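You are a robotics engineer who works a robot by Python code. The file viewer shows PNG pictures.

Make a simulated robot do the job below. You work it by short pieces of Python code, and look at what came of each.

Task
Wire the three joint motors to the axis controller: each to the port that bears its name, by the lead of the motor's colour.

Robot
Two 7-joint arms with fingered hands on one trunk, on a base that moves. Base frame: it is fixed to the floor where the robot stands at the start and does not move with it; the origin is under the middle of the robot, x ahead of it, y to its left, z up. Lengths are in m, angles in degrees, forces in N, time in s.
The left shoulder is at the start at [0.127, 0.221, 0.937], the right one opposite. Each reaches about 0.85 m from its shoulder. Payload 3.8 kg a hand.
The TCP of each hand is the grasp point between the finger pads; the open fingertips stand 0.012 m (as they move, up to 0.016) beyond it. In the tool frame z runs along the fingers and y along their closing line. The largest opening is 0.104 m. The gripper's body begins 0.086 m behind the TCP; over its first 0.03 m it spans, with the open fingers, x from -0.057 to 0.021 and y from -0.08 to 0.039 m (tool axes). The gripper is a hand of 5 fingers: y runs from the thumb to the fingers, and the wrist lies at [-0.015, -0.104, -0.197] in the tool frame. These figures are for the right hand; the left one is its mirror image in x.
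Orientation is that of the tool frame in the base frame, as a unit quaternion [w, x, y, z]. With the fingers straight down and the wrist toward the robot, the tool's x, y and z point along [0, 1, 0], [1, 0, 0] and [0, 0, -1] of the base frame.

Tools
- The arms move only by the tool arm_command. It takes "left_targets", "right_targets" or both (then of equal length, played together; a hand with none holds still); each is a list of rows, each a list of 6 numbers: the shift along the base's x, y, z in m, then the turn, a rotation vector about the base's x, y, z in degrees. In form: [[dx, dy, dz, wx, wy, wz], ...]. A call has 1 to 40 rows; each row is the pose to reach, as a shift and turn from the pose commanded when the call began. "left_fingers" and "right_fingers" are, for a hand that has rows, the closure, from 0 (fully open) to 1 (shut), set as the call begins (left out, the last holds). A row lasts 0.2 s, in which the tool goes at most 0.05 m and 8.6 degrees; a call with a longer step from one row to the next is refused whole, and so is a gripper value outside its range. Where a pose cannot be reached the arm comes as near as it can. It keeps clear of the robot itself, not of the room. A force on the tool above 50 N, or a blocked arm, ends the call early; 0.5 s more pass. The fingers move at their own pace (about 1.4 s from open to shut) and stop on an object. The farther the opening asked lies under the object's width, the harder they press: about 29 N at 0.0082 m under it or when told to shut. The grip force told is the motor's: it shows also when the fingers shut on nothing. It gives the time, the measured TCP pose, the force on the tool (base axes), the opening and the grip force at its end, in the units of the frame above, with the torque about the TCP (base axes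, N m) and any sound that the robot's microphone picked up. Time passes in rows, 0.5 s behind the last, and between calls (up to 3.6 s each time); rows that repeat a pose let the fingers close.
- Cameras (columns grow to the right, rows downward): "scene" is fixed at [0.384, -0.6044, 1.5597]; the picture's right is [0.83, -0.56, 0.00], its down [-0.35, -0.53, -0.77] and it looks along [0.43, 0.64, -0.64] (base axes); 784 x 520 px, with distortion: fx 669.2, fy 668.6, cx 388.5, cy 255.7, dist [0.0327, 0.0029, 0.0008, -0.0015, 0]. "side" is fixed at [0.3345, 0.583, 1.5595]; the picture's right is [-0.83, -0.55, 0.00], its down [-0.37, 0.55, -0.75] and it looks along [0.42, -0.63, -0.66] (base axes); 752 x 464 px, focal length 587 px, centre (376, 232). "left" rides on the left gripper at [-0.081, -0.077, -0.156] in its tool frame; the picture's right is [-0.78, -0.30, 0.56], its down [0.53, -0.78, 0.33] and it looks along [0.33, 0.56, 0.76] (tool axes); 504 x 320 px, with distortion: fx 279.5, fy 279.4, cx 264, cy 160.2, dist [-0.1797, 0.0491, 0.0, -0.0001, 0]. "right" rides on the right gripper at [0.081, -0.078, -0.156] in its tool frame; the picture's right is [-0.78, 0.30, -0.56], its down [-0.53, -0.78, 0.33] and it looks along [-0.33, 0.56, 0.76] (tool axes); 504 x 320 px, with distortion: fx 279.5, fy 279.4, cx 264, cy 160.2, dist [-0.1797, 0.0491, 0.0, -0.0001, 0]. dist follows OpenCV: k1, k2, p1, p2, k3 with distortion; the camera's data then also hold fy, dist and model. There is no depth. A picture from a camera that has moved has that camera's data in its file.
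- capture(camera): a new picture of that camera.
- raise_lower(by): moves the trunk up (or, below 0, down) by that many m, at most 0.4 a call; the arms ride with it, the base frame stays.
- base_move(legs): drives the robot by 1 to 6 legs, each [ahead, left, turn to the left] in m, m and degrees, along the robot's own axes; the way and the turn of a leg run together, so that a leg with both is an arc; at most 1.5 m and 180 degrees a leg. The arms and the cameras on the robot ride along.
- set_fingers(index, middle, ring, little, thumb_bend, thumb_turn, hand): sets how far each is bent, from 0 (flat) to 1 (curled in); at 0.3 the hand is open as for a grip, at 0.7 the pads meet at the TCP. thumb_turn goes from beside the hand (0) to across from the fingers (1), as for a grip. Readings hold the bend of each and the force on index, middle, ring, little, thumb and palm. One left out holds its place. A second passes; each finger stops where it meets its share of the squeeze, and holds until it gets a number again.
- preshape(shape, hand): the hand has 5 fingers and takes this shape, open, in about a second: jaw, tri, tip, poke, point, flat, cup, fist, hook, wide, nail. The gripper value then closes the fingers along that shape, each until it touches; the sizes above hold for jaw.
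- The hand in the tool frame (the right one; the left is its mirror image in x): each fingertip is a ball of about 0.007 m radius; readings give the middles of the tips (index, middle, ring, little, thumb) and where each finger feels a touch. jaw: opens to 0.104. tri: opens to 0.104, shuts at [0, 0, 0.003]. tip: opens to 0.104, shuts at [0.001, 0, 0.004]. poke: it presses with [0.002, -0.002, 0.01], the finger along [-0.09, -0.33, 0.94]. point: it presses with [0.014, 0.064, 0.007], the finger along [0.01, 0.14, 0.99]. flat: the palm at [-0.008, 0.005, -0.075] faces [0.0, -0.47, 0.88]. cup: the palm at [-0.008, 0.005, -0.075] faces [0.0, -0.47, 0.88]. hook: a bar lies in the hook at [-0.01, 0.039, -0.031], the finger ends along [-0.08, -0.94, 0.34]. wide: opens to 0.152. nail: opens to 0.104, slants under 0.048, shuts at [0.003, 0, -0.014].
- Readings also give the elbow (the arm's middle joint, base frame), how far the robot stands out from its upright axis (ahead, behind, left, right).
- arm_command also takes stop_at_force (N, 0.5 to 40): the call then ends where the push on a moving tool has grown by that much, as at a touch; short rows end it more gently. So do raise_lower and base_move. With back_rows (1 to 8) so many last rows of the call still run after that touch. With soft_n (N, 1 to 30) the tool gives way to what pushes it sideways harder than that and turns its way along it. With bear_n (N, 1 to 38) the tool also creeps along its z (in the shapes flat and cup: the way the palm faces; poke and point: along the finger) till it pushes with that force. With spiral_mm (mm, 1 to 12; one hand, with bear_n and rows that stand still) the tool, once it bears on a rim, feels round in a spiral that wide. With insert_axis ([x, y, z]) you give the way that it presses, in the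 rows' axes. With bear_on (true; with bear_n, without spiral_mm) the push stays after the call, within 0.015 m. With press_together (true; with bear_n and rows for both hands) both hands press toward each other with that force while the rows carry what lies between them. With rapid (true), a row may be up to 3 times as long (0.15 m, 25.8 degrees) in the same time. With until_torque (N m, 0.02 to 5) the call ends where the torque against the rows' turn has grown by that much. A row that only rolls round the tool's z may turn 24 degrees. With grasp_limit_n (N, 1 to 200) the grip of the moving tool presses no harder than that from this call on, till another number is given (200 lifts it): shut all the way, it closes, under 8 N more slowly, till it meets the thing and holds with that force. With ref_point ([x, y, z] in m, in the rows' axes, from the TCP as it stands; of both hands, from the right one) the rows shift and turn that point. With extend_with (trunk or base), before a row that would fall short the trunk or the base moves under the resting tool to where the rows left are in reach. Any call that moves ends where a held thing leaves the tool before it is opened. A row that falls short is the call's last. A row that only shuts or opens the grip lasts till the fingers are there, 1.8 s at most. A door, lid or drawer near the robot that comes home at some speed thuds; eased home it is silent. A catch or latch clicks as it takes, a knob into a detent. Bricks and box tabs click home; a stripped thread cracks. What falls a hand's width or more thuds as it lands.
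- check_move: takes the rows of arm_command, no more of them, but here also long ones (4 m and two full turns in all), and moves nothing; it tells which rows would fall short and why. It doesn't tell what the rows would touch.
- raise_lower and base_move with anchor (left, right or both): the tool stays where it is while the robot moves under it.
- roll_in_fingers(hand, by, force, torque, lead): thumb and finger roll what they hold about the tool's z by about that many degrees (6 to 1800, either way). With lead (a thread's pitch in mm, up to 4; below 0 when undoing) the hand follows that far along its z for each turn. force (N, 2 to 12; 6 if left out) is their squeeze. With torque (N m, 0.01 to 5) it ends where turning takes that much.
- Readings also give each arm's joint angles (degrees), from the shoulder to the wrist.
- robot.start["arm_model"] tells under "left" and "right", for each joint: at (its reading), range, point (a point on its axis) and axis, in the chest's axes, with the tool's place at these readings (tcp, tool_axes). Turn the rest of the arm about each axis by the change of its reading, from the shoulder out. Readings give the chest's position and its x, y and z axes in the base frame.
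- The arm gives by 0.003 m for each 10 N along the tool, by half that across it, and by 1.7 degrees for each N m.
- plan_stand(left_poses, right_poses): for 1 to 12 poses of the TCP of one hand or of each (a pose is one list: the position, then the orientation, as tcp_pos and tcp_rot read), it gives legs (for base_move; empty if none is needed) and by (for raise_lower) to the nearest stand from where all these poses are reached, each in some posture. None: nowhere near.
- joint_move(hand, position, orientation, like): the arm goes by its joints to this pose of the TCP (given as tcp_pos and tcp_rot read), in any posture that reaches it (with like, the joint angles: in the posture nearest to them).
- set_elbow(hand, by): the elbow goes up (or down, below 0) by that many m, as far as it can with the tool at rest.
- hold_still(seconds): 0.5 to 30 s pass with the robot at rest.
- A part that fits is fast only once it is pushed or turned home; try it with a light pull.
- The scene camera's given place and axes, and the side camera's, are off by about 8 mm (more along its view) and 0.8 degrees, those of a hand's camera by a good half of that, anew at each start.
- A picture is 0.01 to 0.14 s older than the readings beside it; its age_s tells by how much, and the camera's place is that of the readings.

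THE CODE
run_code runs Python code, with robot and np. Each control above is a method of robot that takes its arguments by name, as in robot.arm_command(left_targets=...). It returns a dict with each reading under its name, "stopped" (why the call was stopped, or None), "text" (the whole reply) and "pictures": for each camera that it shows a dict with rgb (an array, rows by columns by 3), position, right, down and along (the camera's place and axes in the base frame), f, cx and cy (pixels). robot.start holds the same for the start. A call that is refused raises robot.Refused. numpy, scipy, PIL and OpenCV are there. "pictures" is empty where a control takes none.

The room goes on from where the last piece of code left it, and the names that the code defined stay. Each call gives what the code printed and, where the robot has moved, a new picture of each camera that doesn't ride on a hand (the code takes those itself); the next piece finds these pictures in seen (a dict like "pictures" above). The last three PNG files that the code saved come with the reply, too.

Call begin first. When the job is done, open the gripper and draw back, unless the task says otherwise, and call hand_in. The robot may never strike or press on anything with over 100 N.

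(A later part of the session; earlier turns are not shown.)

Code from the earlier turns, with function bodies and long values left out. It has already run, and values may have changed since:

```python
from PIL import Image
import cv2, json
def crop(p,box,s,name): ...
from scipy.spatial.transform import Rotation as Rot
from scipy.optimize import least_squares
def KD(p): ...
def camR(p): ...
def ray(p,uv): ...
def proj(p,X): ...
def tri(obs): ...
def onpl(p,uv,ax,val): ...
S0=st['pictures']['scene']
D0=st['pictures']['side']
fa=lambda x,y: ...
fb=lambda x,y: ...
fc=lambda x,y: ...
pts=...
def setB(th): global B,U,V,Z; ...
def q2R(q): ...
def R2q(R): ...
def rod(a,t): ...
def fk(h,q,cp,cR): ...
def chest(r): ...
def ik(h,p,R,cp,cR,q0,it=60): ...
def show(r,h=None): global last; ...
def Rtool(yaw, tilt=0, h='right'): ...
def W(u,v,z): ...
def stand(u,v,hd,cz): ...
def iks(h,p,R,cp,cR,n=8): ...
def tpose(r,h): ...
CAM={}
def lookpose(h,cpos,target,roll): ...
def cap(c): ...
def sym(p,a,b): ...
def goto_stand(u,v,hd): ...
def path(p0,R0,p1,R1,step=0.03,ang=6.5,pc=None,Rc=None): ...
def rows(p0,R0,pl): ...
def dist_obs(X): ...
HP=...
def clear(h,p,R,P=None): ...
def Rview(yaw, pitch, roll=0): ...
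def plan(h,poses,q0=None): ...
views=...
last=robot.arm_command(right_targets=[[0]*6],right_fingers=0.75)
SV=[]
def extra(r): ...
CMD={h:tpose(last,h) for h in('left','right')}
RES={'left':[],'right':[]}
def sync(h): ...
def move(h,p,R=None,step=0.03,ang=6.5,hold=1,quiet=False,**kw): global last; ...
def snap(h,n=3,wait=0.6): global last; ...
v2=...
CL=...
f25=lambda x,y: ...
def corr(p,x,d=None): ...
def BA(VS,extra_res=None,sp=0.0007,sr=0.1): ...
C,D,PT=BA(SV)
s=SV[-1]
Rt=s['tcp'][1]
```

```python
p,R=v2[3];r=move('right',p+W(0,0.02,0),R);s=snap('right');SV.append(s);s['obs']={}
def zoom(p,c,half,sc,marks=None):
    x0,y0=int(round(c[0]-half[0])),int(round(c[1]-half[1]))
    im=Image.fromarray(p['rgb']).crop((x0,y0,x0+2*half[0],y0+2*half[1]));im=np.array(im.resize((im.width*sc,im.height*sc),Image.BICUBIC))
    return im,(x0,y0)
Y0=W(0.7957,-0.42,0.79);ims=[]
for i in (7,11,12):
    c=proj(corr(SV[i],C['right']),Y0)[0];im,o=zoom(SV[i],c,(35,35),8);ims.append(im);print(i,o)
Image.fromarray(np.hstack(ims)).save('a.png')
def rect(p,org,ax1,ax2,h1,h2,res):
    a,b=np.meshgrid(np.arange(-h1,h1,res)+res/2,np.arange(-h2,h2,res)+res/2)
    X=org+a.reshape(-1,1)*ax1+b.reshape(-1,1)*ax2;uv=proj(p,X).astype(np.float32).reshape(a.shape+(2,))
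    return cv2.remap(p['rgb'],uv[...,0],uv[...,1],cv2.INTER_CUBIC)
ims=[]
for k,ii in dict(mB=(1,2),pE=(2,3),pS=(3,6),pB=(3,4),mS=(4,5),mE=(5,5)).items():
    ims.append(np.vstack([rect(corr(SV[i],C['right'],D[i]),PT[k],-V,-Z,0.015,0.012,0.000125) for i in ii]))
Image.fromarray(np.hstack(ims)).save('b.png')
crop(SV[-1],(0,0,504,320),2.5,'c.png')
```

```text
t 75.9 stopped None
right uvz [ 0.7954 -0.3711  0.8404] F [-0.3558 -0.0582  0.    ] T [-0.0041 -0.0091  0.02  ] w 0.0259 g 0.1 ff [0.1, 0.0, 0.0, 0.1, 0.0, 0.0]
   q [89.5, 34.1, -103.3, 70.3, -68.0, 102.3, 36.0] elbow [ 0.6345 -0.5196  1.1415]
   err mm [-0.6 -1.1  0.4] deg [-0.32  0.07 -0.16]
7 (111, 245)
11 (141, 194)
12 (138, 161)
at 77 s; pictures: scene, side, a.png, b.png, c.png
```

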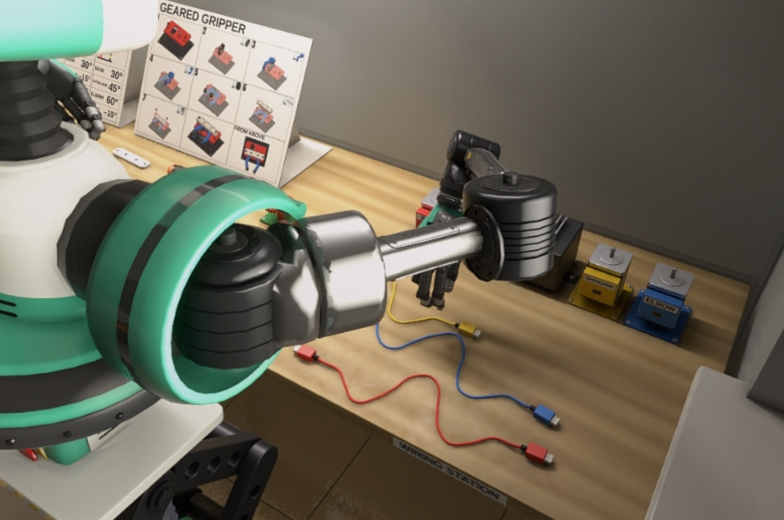

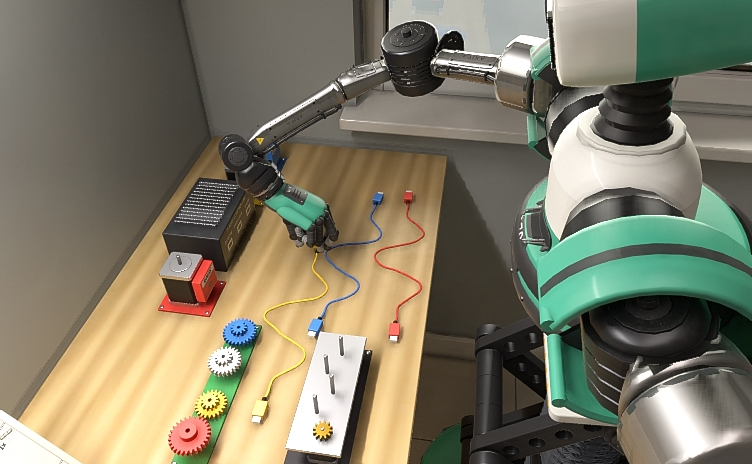

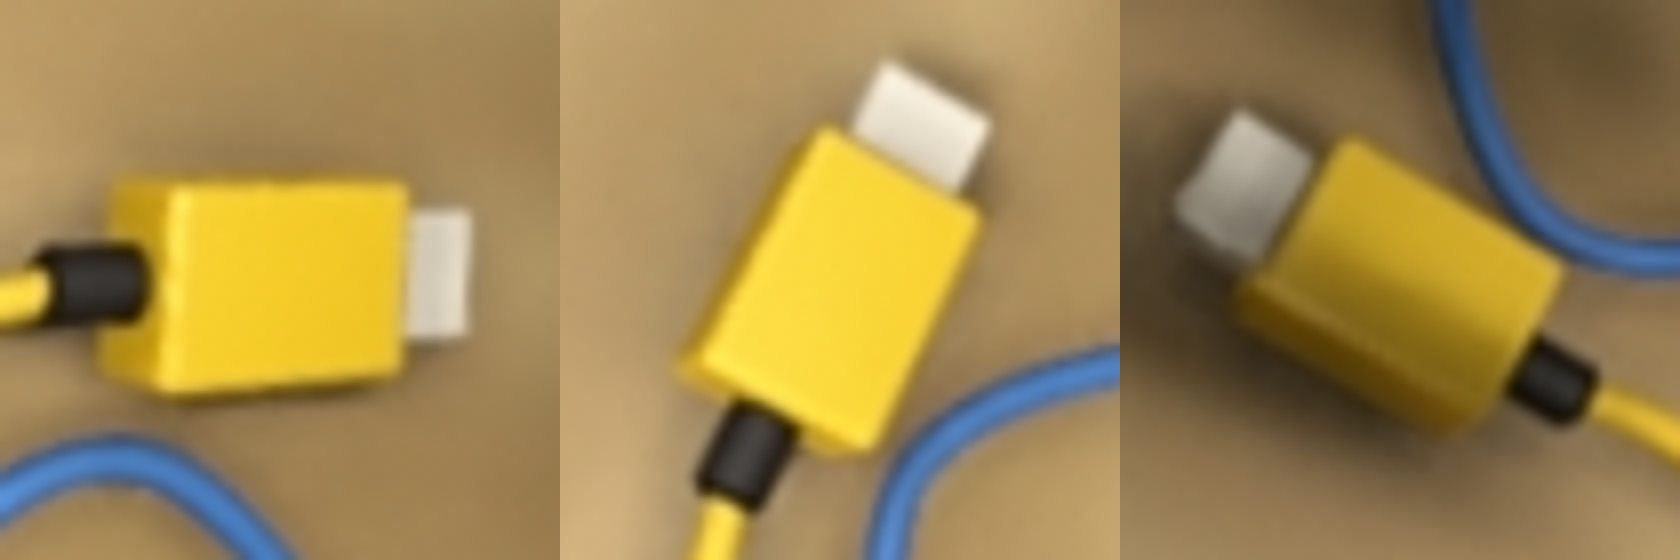

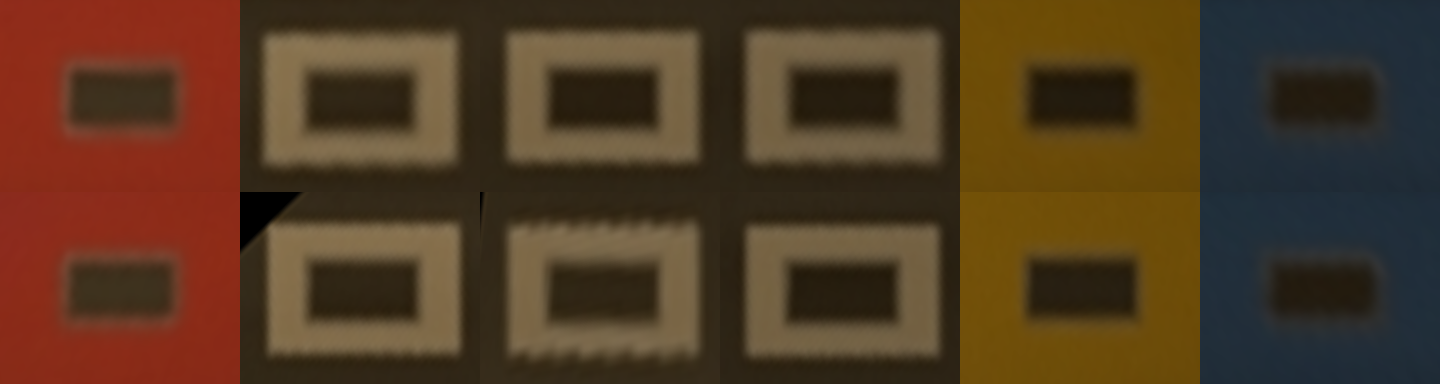

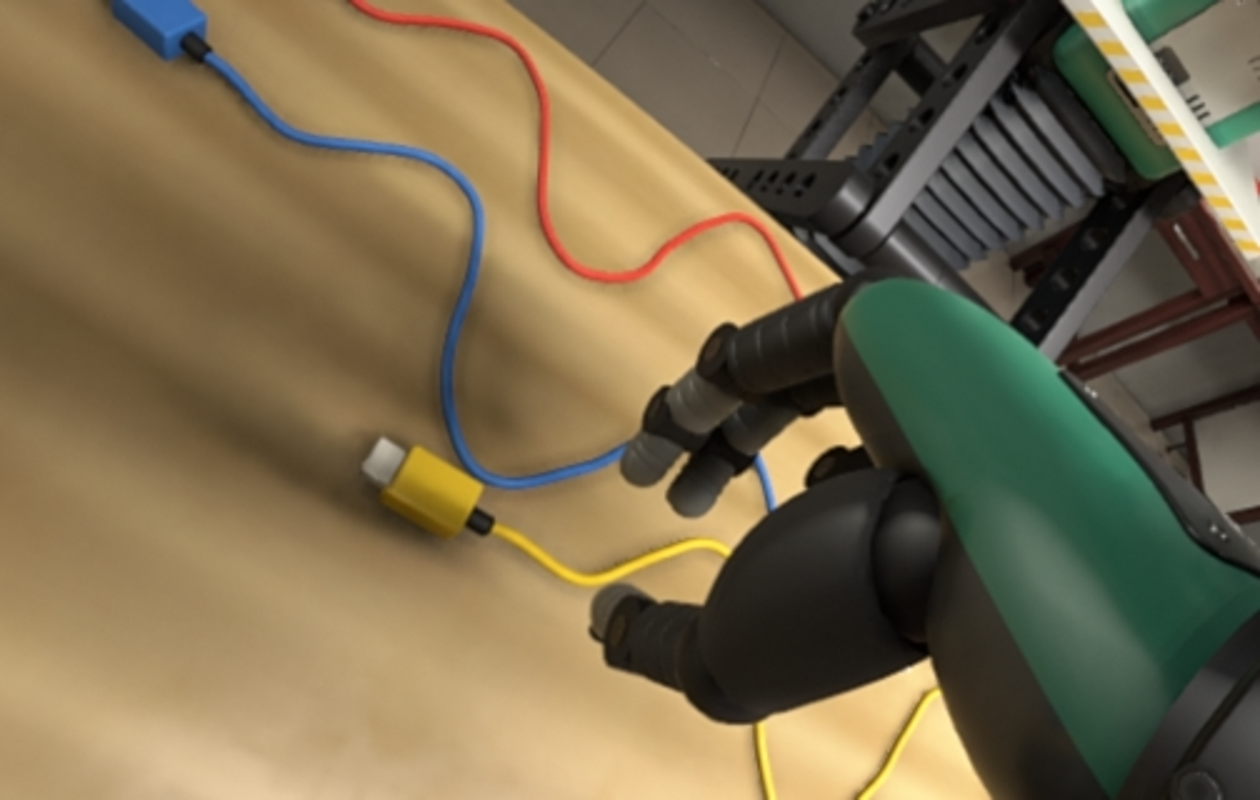

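```python
CC={'right':C['right'],'left':np.zeros(6)}
def cam(p):return corr(p,CC[p['h']],p.get('d'))
for s,d in zip(SV,D):s['d']=d
def z8(o,xo,d):return {k:(o[0]+(x-xo)/8-.5,o[1]+y/8-.5) for k,(x,y) in d.items()}
PO=[(SV[7],z8((111,245),0,dict(TRL=(172,186),TFL=(406,184),TFR=(402,375),TRR=(162,393),BRL=(115,178),BRR=(100,368),tTL=(471,210),tTR=(466,334),boot=(42,289)))),
(SV[11],z8((141,194),560,dict(TFL=(826,127),TFR=(982,213),TRR=(874,450),TRL=(700,357),BRL=(678,371),tTL=(889,59),tTR=(991,121),boot=(724,497)))),
(SV[12],z8((138,161),1120,dict(TFR=(1349,136),TRR=(1565,266),TRL=(1480,405),TFL=(1258,281),BFL=(1232,312),BRL=(1445,440),tTR=(1241,108),tTL=(1185,190),tBL=(1175,212))))]
def mpt(k,dm):
    L,Wd,H,l,w,h,bl=dm
    if k=='boot':return np.array([-L/2-bl,0,0])
    if k[0]=='t':return np.array([L/2+l,w/2*(1 if k[2]=='L' else -1),h/2*(1 if k[1]=='T' else -1)])
    return np.array([L/2*(1 if k[1]=='F' else -1),Wd/2*(1 if k[2]=='L' else -1),H/2*(1 if k[0]=='T' else -1)])
def f(x):
    R=B@Rot.from_euler('ZYX',x[3:6]).as_matrix();o=[]
    for i,(s,ob) in enumerate(PO):
        X=np.array([B@x[:3]+R@mpt(k,x[6:13]) for k in ob]);o.append((proj(cam(s),X)-np.array(list(ob.values()))+x[13+2*i:15+2*i]).ravel())
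    return np.concatenate(o+[x[13:]*0.5])
s=least_squares(f,np.r_[.7957,-.42,.79,-np.pi/2,0,0,.03,.02,.012,.01,.012,.006,.01,np.zeros(6)],x_scale=.001)
print(s.x[:3],np.degrees(s.x[3:6]),s.x[6:13]*1000,s.x[13:],np.abs(s.fun).max(),s.fun.std())
im,o=zoom(SV[10],(262,212),(45,45),10);print(o)
s=SV[10];uv=proj(cam(s),s['tcp'][0]+np.array([[.0085,.019,.0037],[-.009,.019,.004],[0,-.0205,.0026]])@s['tcp'][1].T)
for a in uv: cv2.circle(im,tuple(((a-o+.5)*10).astype(int).tolist()),int(0.007/0.2*279*10),(255,0,0),1)
Image.fromarray(im).save('a.png')
print(np.mean([s['tips'] for s in SV[6:]],0),np.std([s['tips'] for s in SV[6:]],0))
```

```text
[ 0.7947 -0.4198  0.7857] [-90.5066  -0.9283  -0.0724] [23.9148 17.1069 11.1099  9.4509 10.7314  5.7341  8.9256] [ 0.0812 -0.6514 -0.3851 -0.056  -0.1517 -0.3149] 1.4953862112268181 0.47464474369679216
(217, 167)
[[ 0.0092  0.0199  0.0038]
 [-0.0091  0.0201  0.0021]
 [-0.0258 -0.0066 -0.0546]
 [-0.0356 -0.0071 -0.0617]
 [-0.0006 -0.0212  0.0026]] [[0. 0. 0.]
 [0. 0. 0.]
 [0. 0. 0.]
 [0. 0. 0.]
 [0. 0. 0.]]
at 77 s; pictures: a.png
```

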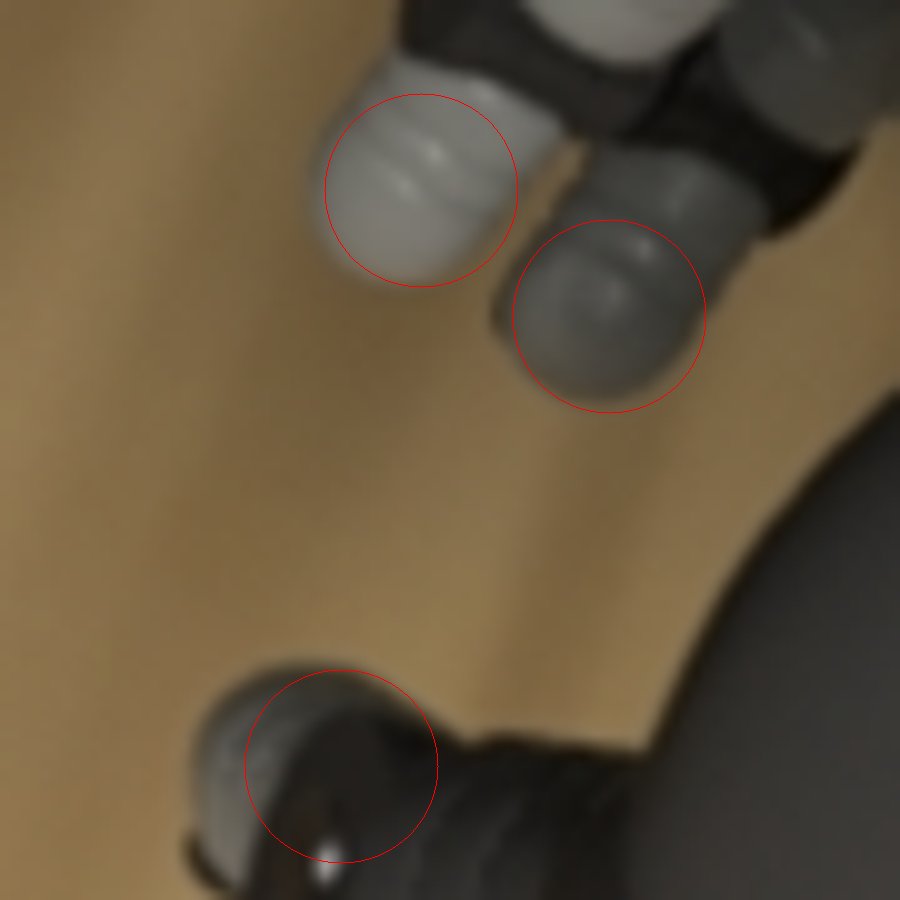

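```python
TZ=0.780
def top(p,u,v,hu,hv,z,res,grid=0.01):
    im=rect(p,W(u,v,z),-V,-U,hv,hu,res).copy()
    if grid:
        for g in np.arange(np.ceil((v-hv)/grid)*grid,v+hv,grid):
            x=int((v+hv-g)/res);cv2.line(im,(x,0),(x,6),(0,0,0),1)
            if round(g/grid)%2==0:cv2.putText(im,'%.0f'%(g*1000),(x-18,20),0,0.4,(0,0,0),1,cv2.LINE_AA)
        for g in np.arange(np.ceil((u-hu)/grid)*grid,u+hu,grid):
            y=int((u+hu-g)/res);cv2.line(im,(0,y),(6,y),(0,0,0),1)
            if round(g/grid)%2==0:cv2.putText(im,'%.0f'%(g*1000),(8,y+4),0,0.4,(0,0,0),1,cv2.LINE_AA)
    return im
Image.fromarray(np.hstack([top(cam(SV[i]),0.785,-0.41,0.05,0.06,TZ+0.002,0.0002) for i in (11,12)])).save('a.png')
# calibrate the fixed cameras on the surveyed points
def calfixed(p,obs):
    f=lambda x:np.r_[(proj(corr(p,x),np.array([PT[k] if isinstance(k,str) else k for k,_ in obs]))-np.array([o for _,o in obs])).ravel()/0.4,x[:3]/0.008,x[3:]/np.radians(0.8)]
    s=least_squares(f,np.zeros(6),x_scale=.001);print(s.x[:3]*1000,np.degrees(s.x[3:]),np.abs(s.fun).max()*.4);return s.x
mp=dict(pE='pE',pS='pS',pB='pB',mB='mB',shaftR='shR',shaftY='shY',shaftB='shB',scr1='rFL',scr2='rFR')
CC['scene']=calfixed(S0,[(v,pts[k][0]) for k,v in mp.items()]+[('gear',fc(427,42)),('mS',fa(827,488)),('mE',fa(1068,577)),('bFR',fa(1139,679)),('bFL',fa(952,607)),('yFL',fa(724,521)),(W(.7947,-.4198,.7915),pts['yelR'][0]),('g1',fc(502,90)),('g2',fc(455,139))])
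CC['side']=calfixed(D0,[(v,pts[k][1]) for k,v in mp.items()]+[('gear',fb(296,655)),('rBL',fb(66,592)),('yFL',fb(364,280)),(W(.7947,-.4198,.7915),pts['yelR'][1])])
S0['h']='scene';D0['h']='side'
for k in ['redL','redR','blueL','blueR','yelL','yelR']:
    X,e=tri([(cam(S0),pts[k][0]),(cam(D0),pts[k][1])]);print(k,X@B,e)
Image.fromarray(top(cam(S0),0.8,-0.37,0.27,0.42,TZ+0.002,0.0007,0.05)).save('b.png')
```

```text
[0.9204 4.045  5.8188] [ 0.0109 -0.2012 -0.0837] 0.65904242617205
Traceback (most recent call last):
  File "code22", line 20, in <module>
    CC['side']=calfixed(D0,[(v,pts[k][1]) for k,v in mp.items()]+[('gear',fb(296,655)),('rBL',fb(66,592)),('yFL',fb(364,280)),(W(.7947,-.4198,.7915),pts['yelR'][1])])
               ~~~~~~~~^^^^^^^^^^^^^^^^^^^^^^^^^^^^^^^^^^^^^^^^^^^^^^^^^^^^^^^^^^^^^^^^^^^^^^^^^^^^^^^^^^^^^^^^^^^^^^^^^^^^^^^^^^^^^^^^^^^^^^^^^^^^^^^^^^^^^^^^^^^^^^^
  File "code22", line 17, in calfixed
    s=least_squares(f,np.zeros(6),x_scale=.001);print(s.x[:3]*1000,np.degrees(s.x[3:]),np.abs(s.fun).max()*.4);return s.x
  File "code22", line 16, in <lambda>
    f=lambda x:np.r_[(proj(corr(p,x),np.array([PT[k] if isinstance(k,str) else k for k,_ in obs]))-np.array([o for _,o in obs])).ravel()/0.4,x[:3]/0.008,x[3:]/np.radians(0.8)]
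                                               ~~^^^
KeyError: 'rBL'
at 77 s; pictures: a.png
```

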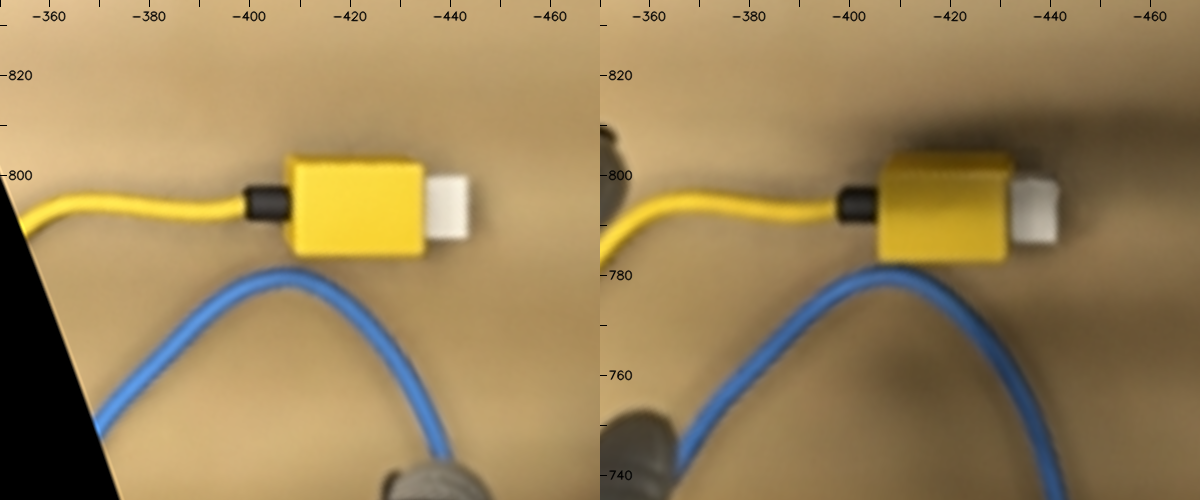

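```python
CC['side']=calfixed(D0,[(v,pts[k][1]) for k,v in mp.items()]+[('gear',fb(296,655)),(W(1.0322,-0.2243,0.7855),fb(66,592)),('yFL',fb(364,280)),(W(.7947,-.4198,.7915),pts['yelR'][1])])
S0['h']='scene';D0['h']='side'
for k in ['redL','redR','blueL','blueR','yelL','yelR']:
    X,e=tri([(cam(S0),pts[k][0]),(cam(D0),pts[k][1])]);print(k,X@B,e)
Image.fromarray(top(cam(S0),0.8,-0.37,0.27,0.42,TZ+0.002,0.0007,0.05)).save('b.png')
# where can the left camera watch from?
cp,cR=chest(last)
def lookat(h,cpos,target,roll,px=(380,170)):
    p,R=lookpose(h,cpos,target,roll);Rc=R@CAM[h][1]
    d=np.array([(px[0]-264)/279.5,(px[1]-160)/279.5,1]);d/=np.linalg.norm(d)
    ax=np.cross(d,[0,0,1.]);Rc=Rc@rod(ax/np.linalg.norm(ax),np.arccos(d[2]))
    R=Rc@CAM[h][1].T;return cpos-R@CAM[h][0],R
for k in ['mB','pE','pS','pB','mS','mE']:
    T=PT[k];best=[]
    for az in (20,35,50,65):
      for el in (20,30,40):
        for dist in (0.22,0.28,0.34):
          c=T+dist*(np.cos(np.radians(el))*(-U*np.cos(np.radians(az))+V*np.sin(np.radians(az)))+Z*np.sin(np.radians(el)))
          for roll in (-30,0,30,60):
            p,R=lookat('left',c,T,roll)
            cl=clear('left',p,R)
            if cl<0.025:continue
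            H=HP.copy();H[:,0]*=-1;XL=p+H[:,:3]@R.T;XR=T-0.03*U+HP[:,:3]@Rtool(0,15).T
            dh=(np.linalg.norm(XL[:,None]-XR[None],axis=2)-H[:,3][:,None]-HP[:,3][None]).min()
            if dh<0.03:continue
            q,e,m,P=ik('left',p,R,cp,cR,[60,10,-40,60,20,-50,30],25)
            if e<0.003 and m>5:best.append((dist,el,az,roll,round(m),round(cl,3),round(dh,3),q.round().tolist()))
    print(k,len(best));[print('   ',b) for b in sorted(best)[:4]]
```

```text
[ 3.6397 -3.7286 -2.1825] [-0.1253 -0.4384  0.2761] 0.9208176772787056
redL [ 0.6204 -0.2342  0.7925] [0.0011, 0.0011]
redR [ 0.6423 -0.5978  0.7913] [0.0001, 0.0001]
blueL [ 0.7533 -0.223   0.7926] [0.0002, 0.0002]
blueR [ 0.7058 -0.5839  0.7909] [0.0001, 0.0001]
yelL [ 0.7974 -0.0554  0.7925] [0.0003, 0.0003]
yelR [ 0.7948 -0.4201  0.7929] [0.0008, 0.0008]
mB 2
    (0.34, 40, 35, -30, 25, np.float64(0.026), np.float64(0.035), [11.0, 22.0, -29.0, 119.0, 5.0, -55.0, 73.0])
    (0.34, 40, 50, -30, 37, np.float64(0.025), np.float64(0.04), [21.0, 27.0, -25.0, 107.0, 38.0, -48.0, 48.0])
pE 2
    (0.34, 40, 35, -30, 32, np.float64(0.027), np.float64(0.035), [18.0, 9.0, -41.0, 111.0, -10.0, -59.0, 81.0])
    (0.34, 40, 50, -30, 37, np.float64(0.032), np.float64(0.04), [26.0, 14.0, -34.0, 102.0, 21.0, -50.0, 57.0])
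pS 2
    (0.34, 30, 20, -30, 18, np.float64(0.041), np.float64(0.056), [10.0, -5.0, -53.0, 97.0, -55.0, -57.0, 114.0])
    (0.34, 40, 35, -30, 26, np.float64(0.035), np.float64(0.035), [22.0, 3.0, -46.0, 104.0, -15.0, -60.0, 86.0])
pB 3
    (0.34, 20, 20, 0, 17, np.float64(0.036), np.float64(0.049), [14.0, -6.0, -55.0, 87.0, -72.0, -44.0, 105.0])
    (0.34, 30, 20, -30, 12, np.float64(0.04), np.float64(0.056), [17.0, -11.0, -59.0, 86.0, -56.0, -61.0, 120.0])
    (0.34, 40, 35, -30, 20, np.float64(0.064), np.float64(0.035), [27.0, -3.0, -52.0, 95.0, -19.0, -61.0, 92.0])
mS 3
    (0.34, 20, 35, 0, 9, np.float64(0.045), np.float64(0.057), [23.0, -14.0, -50.0, 70.0, -67.0, -24.0, 102.0])
    (0.34, 30, 35, -30, 8, np.float64(0.041), np.float64(0.064), [29.0, -15.0, -59.0, 73.0, -42.0, -47.0, 115.0])
    (0.34, 40, 35, -30, 7, np.float64(0.065), np.float64(0.035), [41.0, -16.0, -63.0, 74.0, -21.0, -62.0, 107.0])
mE 0
at 77 s; pictures: b.png
```

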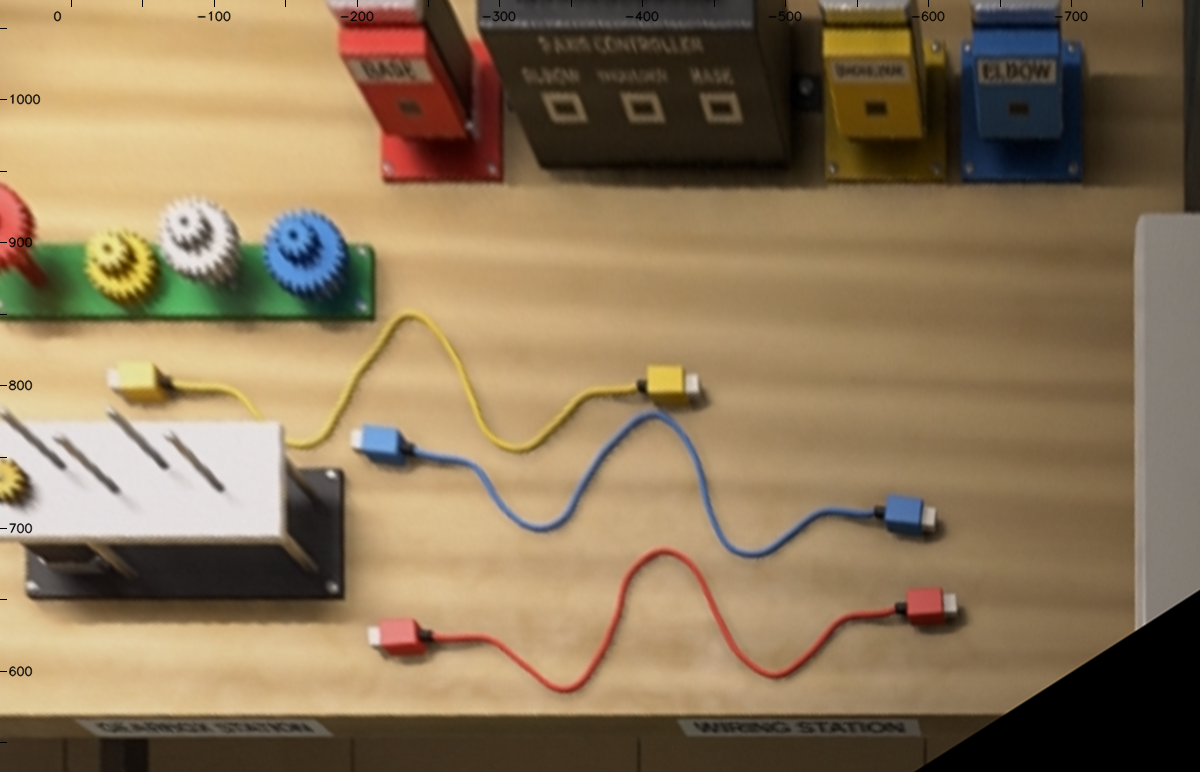

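```python
TILT=12
def Rg(yaw,tilt=TILT,roll=1.5):
    R=Rtool(yaw,tilt);d=np.cos(np.radians(yaw))*U+np.sin(np.radians(yaw))*V
    return rod(d,np.radians(-roll))@R
R=Rg(-90);print((R@np.array([0,.016,.004]))[2],(R@np.array([0,-.016,.003]))[2])
pp=[(W(0.706,-0.555,0.85),Rg(-90)),(W(0.706,-0.582,0.791),Rg(-90)),(W(0.70,-0.65,0.80),Rg(-90))]
plan('right',pp)
last=robot.preshape(shape='tip',hand='right')
r=move('right',*pp[0],right_fingers=0.70);s=snap('right');print(s['tips'])
Image.fromarray(top(cam(s),0.706,-0.584,0.04,0.05,0.7915,0.000125)).save('a.png');crop(s,(0,0,504,320),2,'b.png')
```

```text
-0.003492418482997292 -0.0033522684148684177
[ 0.706 -0.555  0.85 ] err 0.000 margin 10 clear 0.044 [  99.   61. -117.   91.  -79.  105.   33.] [ 0.54 -0.62  1.17]
[ 0.706 -0.582  0.791] err 0.000 margin 13 clear -0.008 [  89.   60. -114.   83.  -84.  100.   27.] [ 0.54 -0.62  1.14]
[ 0.7  -0.65  0.8 ] err 0.000 margin 14 clear -0.004 [  88.   65. -111.   78.  -89.  101.   17.] [ 0.52 -0.63  1.14]
t 79.8 stopped None
right uvz [ 0.7087 -0.5563  0.8489] F [-0.6046  0.6037 -0.1   ] T [0.0083 0.0182 0.02  ] w 0.0287 g 0.0 ff [0.0, 0.0, 0.1, 0.0, 0.0, 0.1]
   q [95.4, 62.2, -111.5, 91.3, -81.4, 106.4, 32.8] elbow [ 0.5379 -0.623   1.1627]
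   err mm [ 2.7 -1.3 -1.1] deg [ 0.15 -0.23  0.26]
[[-0.0006  0.0236  0.0044]
 [-0.0091 -0.0046 -0.0476]
 [-0.0258 -0.0066 -0.0546]
 [-0.0356 -0.0071 -0.0617]
 [-0.0002 -0.0244  0.0027]]
at 80 s; pictures: scene, side, a.png, b.png
```

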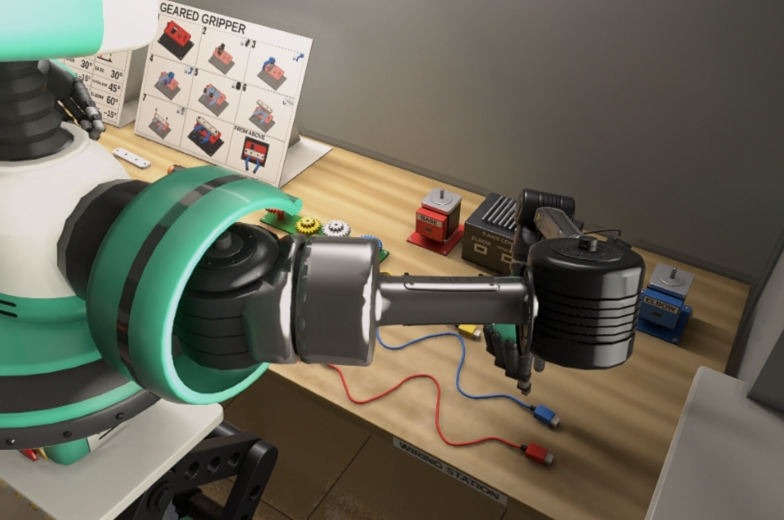

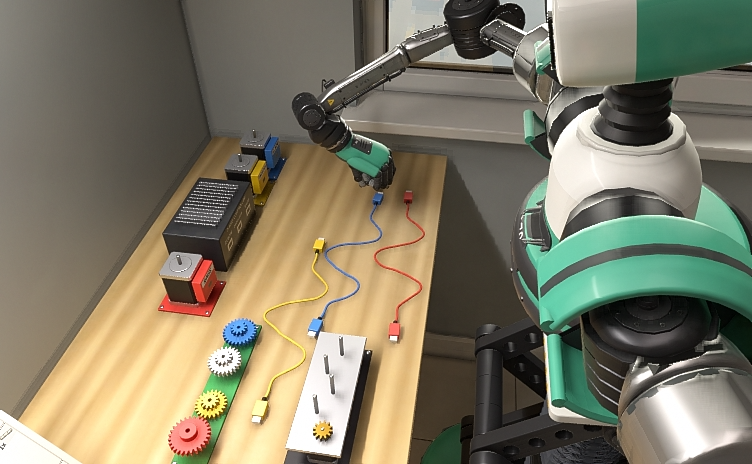

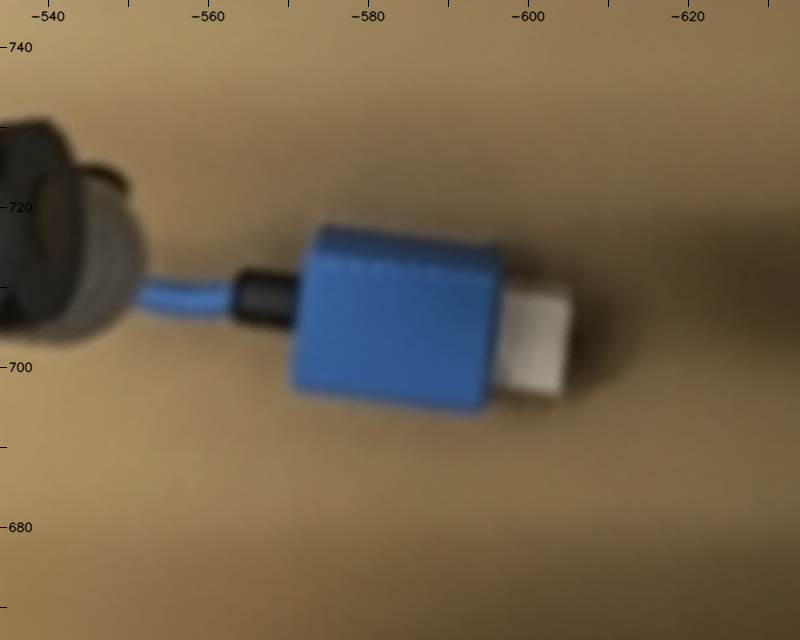

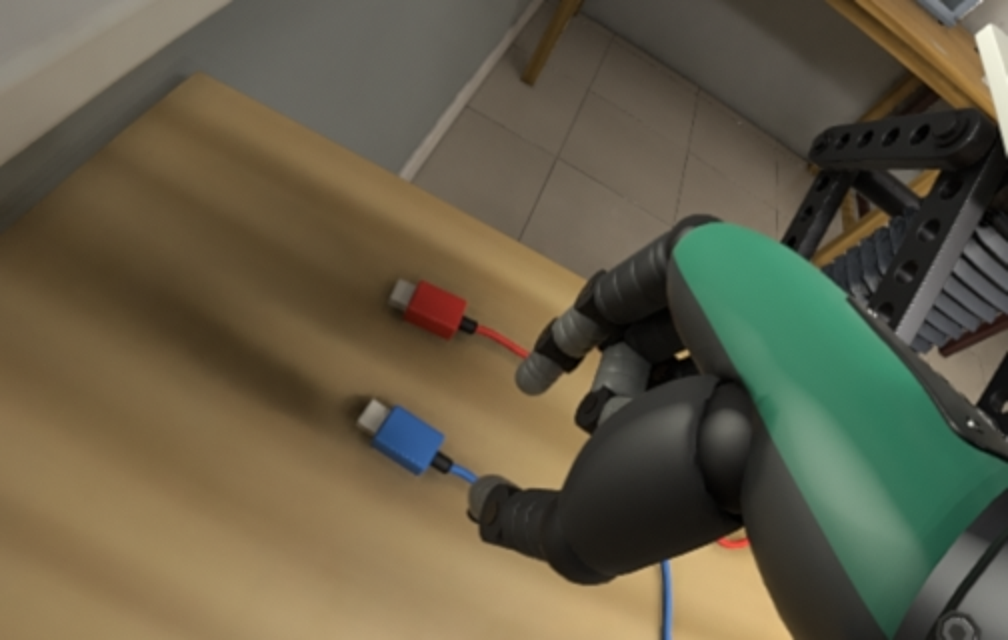

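```python
GP=np.array([0,0,0.0035])
def dirv(yaw):return np.cos(np.radians(yaw))*U+np.sin(np.radians(yaw))*V
def est(h='right'):
    p,R=tpose(last,h);p2,R2=fk(h,last[h+'_joint angles'],*chest(last))[:2];return p,R,p2
def settle(h,p,R=None,n=2,tol=0.0006,quiet=True):
    for i in range(n):
        pm,Rm=tpose(last,h);e=p-pm
        if np.linalg.norm(e)<tol:break
        Rn=CMD[h][1] if R is None else R@Rm.T@CMD[h][1]
        move(h,CMD[h][0]+e*0.8,Rn,hold=2,quiet=True)
    pm,Rm=tpose(last,h);print('settled err',((pm-p)@B*1000).round(1),'fk',((est(h)[2]-p)@B*1000).round(1))
def down_on(u,v,yaw,back=0.0015,tilt=TILT):
    R=Rg(yaw,tilt);G=W(u,v,TZ+0.007)-back*dirv(yaw);p=G-R@GP
    move('right',p+0.022*Z,R,quiet=True);settle('right',p+0.022*Z,R)
    r=move('right',CMD['right'][0]-0.013*Z,step=0.004,quiet=True,stop_at_force=3)
    if not r['stopped']: r=move('right',CMD['right'][0]-0.013*Z,step=0.0013,hold=0,stop_at_force=2.5,quiet=True)
    show(r,'right');pm,Rm=tpose(last,'right');print('G off',((pm+Rm@GP-G)@B*1000).round(1));return r
r=down_on(0.7047,-0.5836,-96.3);print(r['text'])
s=snap('right');crop(s,(170,140,350,300),5,'a.png');show(last,'right')
```

```text
settled err [0.9 0.8 0.9] fk [-0.6  1.7  0.6]
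   TEXT ["stopped in row 8 (right hand): the force on the tool changed by as much as was asked; the commanded pose now lies on the row's line, as far along as the tool got"]
t 86.4 stopped stopped in row 8 (right hand): the force on the tool changed by as much as was asked; the commanded pose now lies on the row's line, as far along as the tool got
right uvz [ 0.705  -0.5802  0.7924] F [ 0.43    0.4638 -1.    ] T [-0.0223 -0.0008  0.01  ] w 0.0316 g 0.0 ff [0.0, 0.0, 0.0, 0.0, 0.1, 0.1]
   q [89.5, 59.5, -114.2, 81.0, -79.8, 99.1, 30.1] elbow [ 0.5469 -0.6175  1.144 ]
G off [-0.   1.3  2. ]
time: 86.4
left_tcp_pos: [0.4805, 0.4383, 1.0653]
left_tcp_rot: [0.175, 0.425, 0.687, -0.563]
left_force: [-1.4, 0.8, 0.2]
left_wrist_torque: [-0.01, 0.03, 0.03]
left_grip_width: 0.1038
left_grasp_force: 0.0
left_shape: jaw
left_bend: [0.3, 0.3, 0.3, 0.3, 0.3, 0.97]
left_finger forces: [0.0, 0.0, 0.0, 0.1, 0.1, 0.1]
left_fingertips: [[-0.0061, 0.057, 0.0025], [0.0109, 0.0588, 0.0042], [0.0279, 0.0595, 0.0003], [0.0429, 0.0566, -0.0182], [-0.0001, -0.059, 0.0026]]
left_joint angles: [81.4, 105.5, -77.8, 104.1, 144.9, -91.7, 18.4]
left_elbow: [0.1554, 0.4541, 1.1979]
right_tcp_pos: [0.8817, -0.2371, 0.7924]
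right_tcp_rot: [0.071, 0.807, -0.581, 0.073]
right_force: [0.2, 0.6, -1.0]
right_wrist_torque: [-0.02, -0.01, 0.01]
right_grip_width: 0.0316
right_grasp_force: 0.0
right_shape: tip
right_bend: [0.57, 0.93, 0.95, 0.96, 0.56, 1.0]
right_finger forces: [0.0, 0.0, 0.0, 0.0, 0.1, 0.1]
right_fingertips: [[-0.0006, 0.0236, 0.0044], [-0.0091, -0.0046, -0.0476], [-0.0258, -0.0066, -0.0546], [-0.0356, -0.0071, -0.0617], [-0.0004, -0.0244, 0.0017]]
right_joint angles: [89.5, 59.5, -114.2, 81.0, -79.8, 99.1, 30.1]
right_elbow: [0.7531, -0.3364, 1.144]
right joints allow a turn about the tool's z of: [140.0, -200.0]
trunk travel left (down, up): [-0.253, 0.203]
robot x, y, heading: [0.3694, -0.0014, 24.6]
stands out: [0.545, 0.368, 0.598, 0.527]
chest position: [0.3722, -0.0054, 1.1808]
chest axes: [[0.9046, 0.4119, -0.1099], [-0.4144, 0.9101, 0.0], [0.1001, 0.0455, 0.9939]]
stopped in row 8 (right hand): the force on the tool changed by as much as was asked; the commanded pose now lies on the row's line, as far along as the tool got
t 87.0 stopped None
right uvz [ 0.7042 -0.5805  0.7949] F [-0.4798 -0.3314  1.    ] T [ 0.0058 -0.0356  0.01  ] w 0.0289 g 0.1 ff [0.0, 0.1, 0.1, 0.0, 1.2, 0.0]
   q [89.6, 59.5, -114.2, 81.0, -79.8, 99.1, 30.1] elbow [ 0.5469 -0.6175  1.144 ]
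at 87 s; pictures: scene, side, a.png
```

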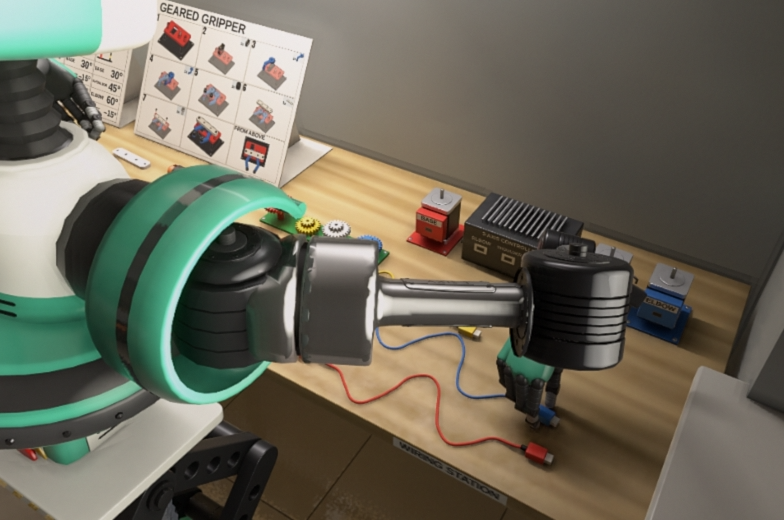

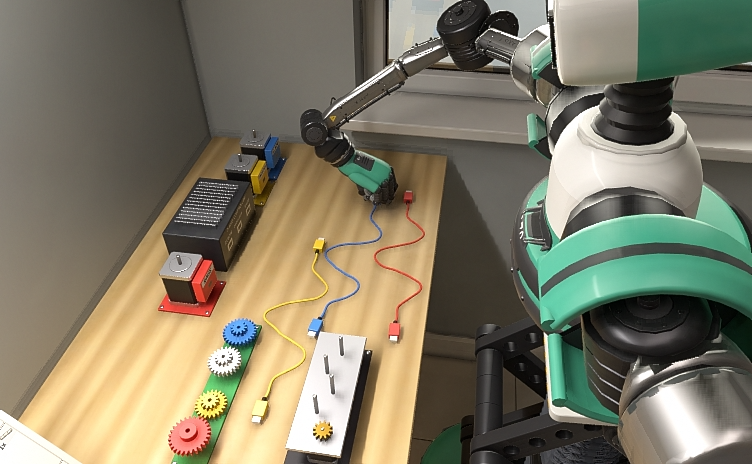

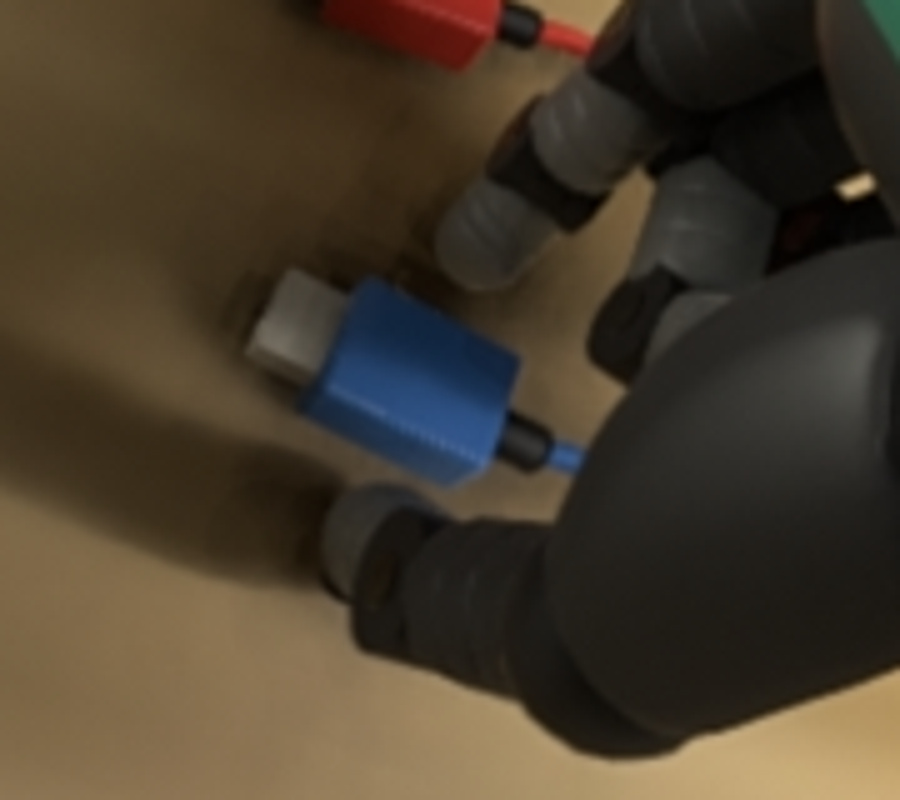

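```python
def nudge(h,d,rv=(0,0,0),hold=3,**kw):
    global last
    d=np.array(d,float);row=list(map(float,np.r_[d,rv]))
    r=robot.arm_command(**{h+'_targets':[row]*hold},**kw);last=r
    if r['stopped']:sync(h);print(r['stopped'])
    else:CMD[h]=(CMD[h][0]+d,Rot.from_rotvec(np.radians(rv)).as_matrix()@CMD[h][1])
    return r
def brief(r,h='right'):
    print('tcp',(np.array(r[h+'_tcp_pos'])@B*1000).round(1),'fk',(fk(h,r[h+'_joint angles'],*chest(r))[0]@B*1000).round(1),'F',(np.array(r[h+'_force'])@B).round(1),'T',(np.array(r[h+'_wrist_torque'])@B).round(2),'w',r[h+'_grip_width'],'ff',r[h+'_finger forces'][0],r[h+'_finger forces'][4],'tips',r[h+'_fingertips'][0],r[h+'_fingertips'][4]);extra(r)
for i in range(7):
    r=nudge('right',-0.0005*Z);brief(r)
    if r['right_force'][2]>7 or r['right_finger forces'][0]>1.5:break
print([k for k in r if 'touch' in k])
```

```text
tcp [ 704.4 -580.4  794.5] fk [ 704.3 -581.3  793.1] F [ 0.4  0.2 -0.8] T [-0.02 -0.   -0.01] w 0.0315 ff 0.0 0.0 tips [-0.0006, 0.0236, 0.0044] [-0.0002, -0.0233, 0.0022]
tcp [ 705.  -579.7  792.7] fk [ 704.6 -580.5  793.1] F [ 0.2 -0.2  1.3] T [0.02 0.   0.03] w 0.0309 ff 0.1 0.4 tips [-0.0006, 0.0236, 0.0044] [-0.0007, -0.0233, 0.0031]
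tcp [ 705.4 -580.2  793.3] fk [ 705.1 -580.6  793.4] F [0.  0.  3.6] T [-0.02 -0.12  0.02] w 0.0293 ff 0.0 3.3 tips [-0.0006, 0.0236, 0.0044] [-0.0007, -0.0233, 0.0031]
tcp [ 705.1 -580.2  793.3] fk [ 704.4 -579.9  793.4] F [-0.4  0.8  2.7] T [ 0.04 -0.04  0.02] w 0.0298 ff 0.0 2.5 tips [-0.0006, 0.0236, 0.0044] [-0.0007, -0.0233, 0.0031]
tcp [ 705.4 -579.7  792.6] fk [ 704.2 -579.7  793.5] F [-0.6 -0.2  4.8] T [-0.01 -0.09  0.04] w 0.0288 ff 0.0 5.2 tips [-0.0006, 0.0236, 0.0044] [-0.0007, -0.0233, 0.0031]
tcp [ 705.1 -580.5  793.2] fk [ 704.9 -579.8  792.6] F [-1.3  0.2  6.2] T [ 0.01 -0.15 -0.01] w 0.031 ff 0.0 6.0 tips [-0.0006, 0.0236, 0.0044] [-0.0007, -0.0233, 0.0031]
tcp [ 705.5 -579.5  793.4] fk [ 703.9 -580.5  792.6] F [-0.8 -0.5  5.8] T [-0.01 -0.19 -0.03] w 0.0315 ff 0.1 6.6 tips [-0.0006, 0.0236, 0.0044] [-0.0002, -0.0246, 0.0032]
['right_touch']
at 93 s; pictures: scene, side
```

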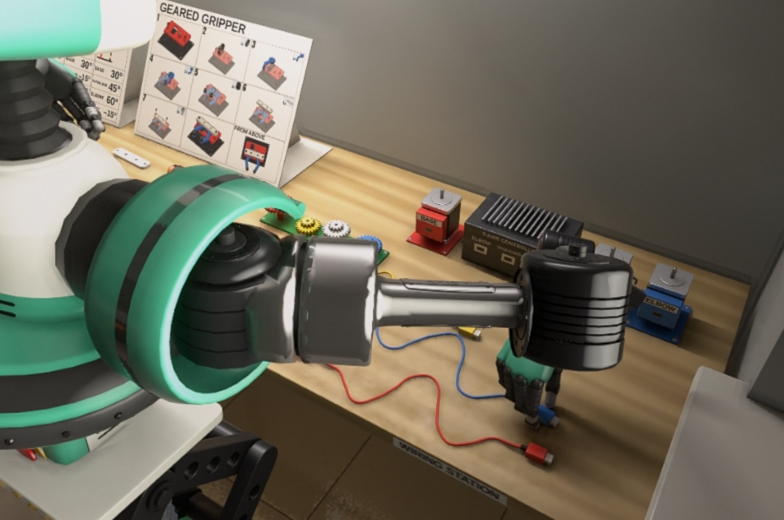

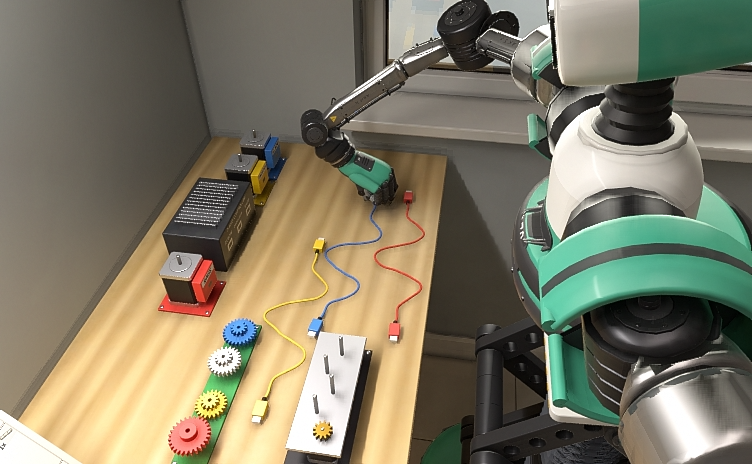

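```python
print(r['right_touch'])
r=nudge('right',0.0022*Z);brief(r)
d=dirv(-96.3);pm,Rm=CMD['right'];th=Rm@np.array([0,-0.024,0.003])
for i in range(4):
    dR=rod(d,np.radians(1.0));sh=th-dR@th;th=dR@th
    r=nudge('right',sh,rv=d*1.0);brief(r);print(r.get('right_touch'))
    if r['right_finger forces'][0]>0.8:break
```

```text
[None, None, None, None, [-0.0063, -0.026, 0.0111]]
tcp [ 704.1 -579.8  793.2] fk [ 703.4 -580.6  793.5] F [-0.7 -0.3  2.1] T [-0.03 -0.03  0.03] w 0.0301 ff 0.0 3.3 tips [-0.0006, 0.0236, 0.0044] [-0.0002, -0.0246, 0.0032]
tcp [ 704.8 -580.5  792.5] fk [ 704.  -579.9  793. ] F [-0.8  0.2  4.6] T [-0.05 -0.04  0.  ] w 0.0287 ff 0.0 3.7 tips [-0.0006, 0.0236, 0.0044] [-0.0002, -0.0246, 0.0032]
[None, None, None, None, [-0.0051, -0.0261, 0.0124]]
tcp [ 704.  -580.6  791.6] fk [ 703.4 -580.5  792.3] F [0.4 0.4 1.6] T [ 0.01 -0.07  0.02] w 0.0347 ff 0.0 1.4 tips [-0.0004, 0.0227, 0.0024] [-0.0002, -0.0246, 0.0032]
[None, None, None, None, [-0.0059, -0.0262, 0.0106]]
tcp [ 706.2 -579.8  792.2] fk [ 705.6 -579.4  792.9] F [ 1.2 -1.   4.2] T [ 0.02  0.   -0.04] w 0.033 ff 2.1 1.3 tips [-0.0002, 0.0256, 0.004] [0.0002, -0.0255, 0.0036]
[[-0.0055, 0.0261, 0.0116], None, None, None, [-0.0065, -0.0267, 0.012]]
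at 97 s; pictures: scene, side
```

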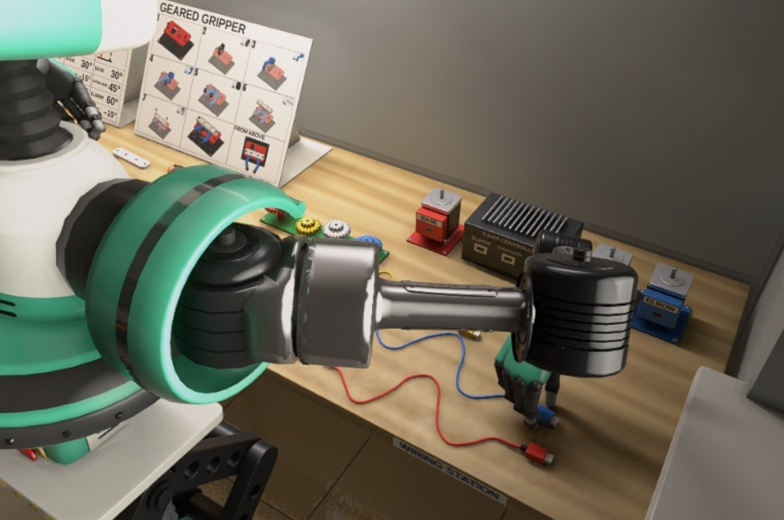

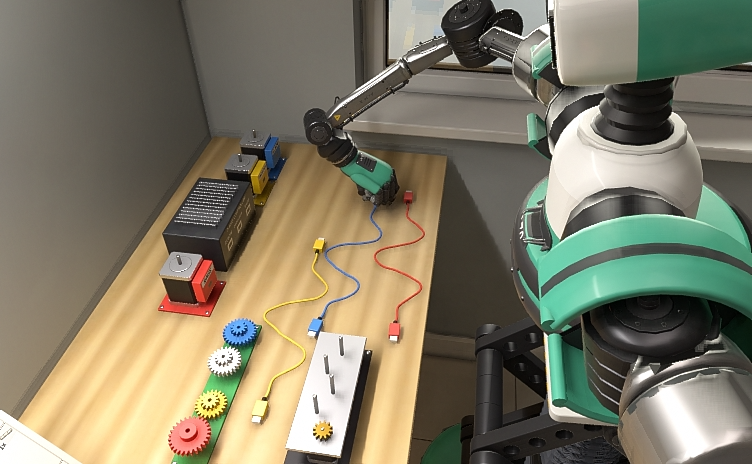

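```python
r=nudge('right',0.0013*Z);brief(r)
r=nudge('right',[0,0,0],hold=6,right_fingers=1.0,grasp_limit_n=18);brief(r);print(r['right_grasp_force'],r.get('right_touch'))
s1=snap('right')
r=move('right',CMD['right'][0]+0.015*Z,step=0.005);brief(r);print(r.get('right_touch'))
s2=snap('right')
Image.fromarray(np.hstack([zoom(s,(255,218),(45,45),8)[0] for s in(s1,s2)])).save('a.png')
```

```text
tcp [ 704.2 -579.7  792.9] fk [ 704.3 -579.4  793.2] F [0.  0.8 2.5] T [0.02 0.08 0.03] w 0.032 ff 2.5 0.1 tips [0.0002, 0.0244, 0.0064] [0.0, -0.023, 0.002]
tcp [ 704.2 -580.9  792.2] fk [ 703.6 -580.2  792.1] F [-0.3  0.8  0.4] T [ 0.01 -0.    0.03] w 0.0155 ff 6.9 6.8 tips [0.0015, 0.012, 0.004] [0.0004, -0.0151, 0.002]
8.4 [[0.0006, 0.0082, 0.0046], None, None, None, [0.001, -0.0101, 0.0018]]
t 102.0 stopped None
right uvz [ 0.7045 -0.58    0.8062] F [ 0.0488  1.0759 -0.7   ] T [0.0265 0.01   0.01  ] w 0.0141 g 7.8 ff [6.6, 0.0, 0.0, 0.1, 6.5, 0.0]
   q [91.4, 62.8, -113.3, 86.0, -81.6, 98.8, 32.5] elbow [ 0.5359 -0.6258  1.1505]
   err mm [-0.3  0.2  0.1] deg [-0.23  0.27  0.02]
tcp [ 704.5 -580.   806.2] fk [ 703.6 -580.2  806.9] F [ 0.   1.1 -0.7] T [0.03 0.01 0.01] w 0.0141 ff 6.6 6.5 tips [0.0015, 0.012, 0.004] [0.0008, -0.0159, 0.0023]
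[[0.0011, 0.0083, 0.0039], None, None, None, [0.0007, -0.0102, 0.003]]
at 103 s; pictures: scene, side, a.png
```

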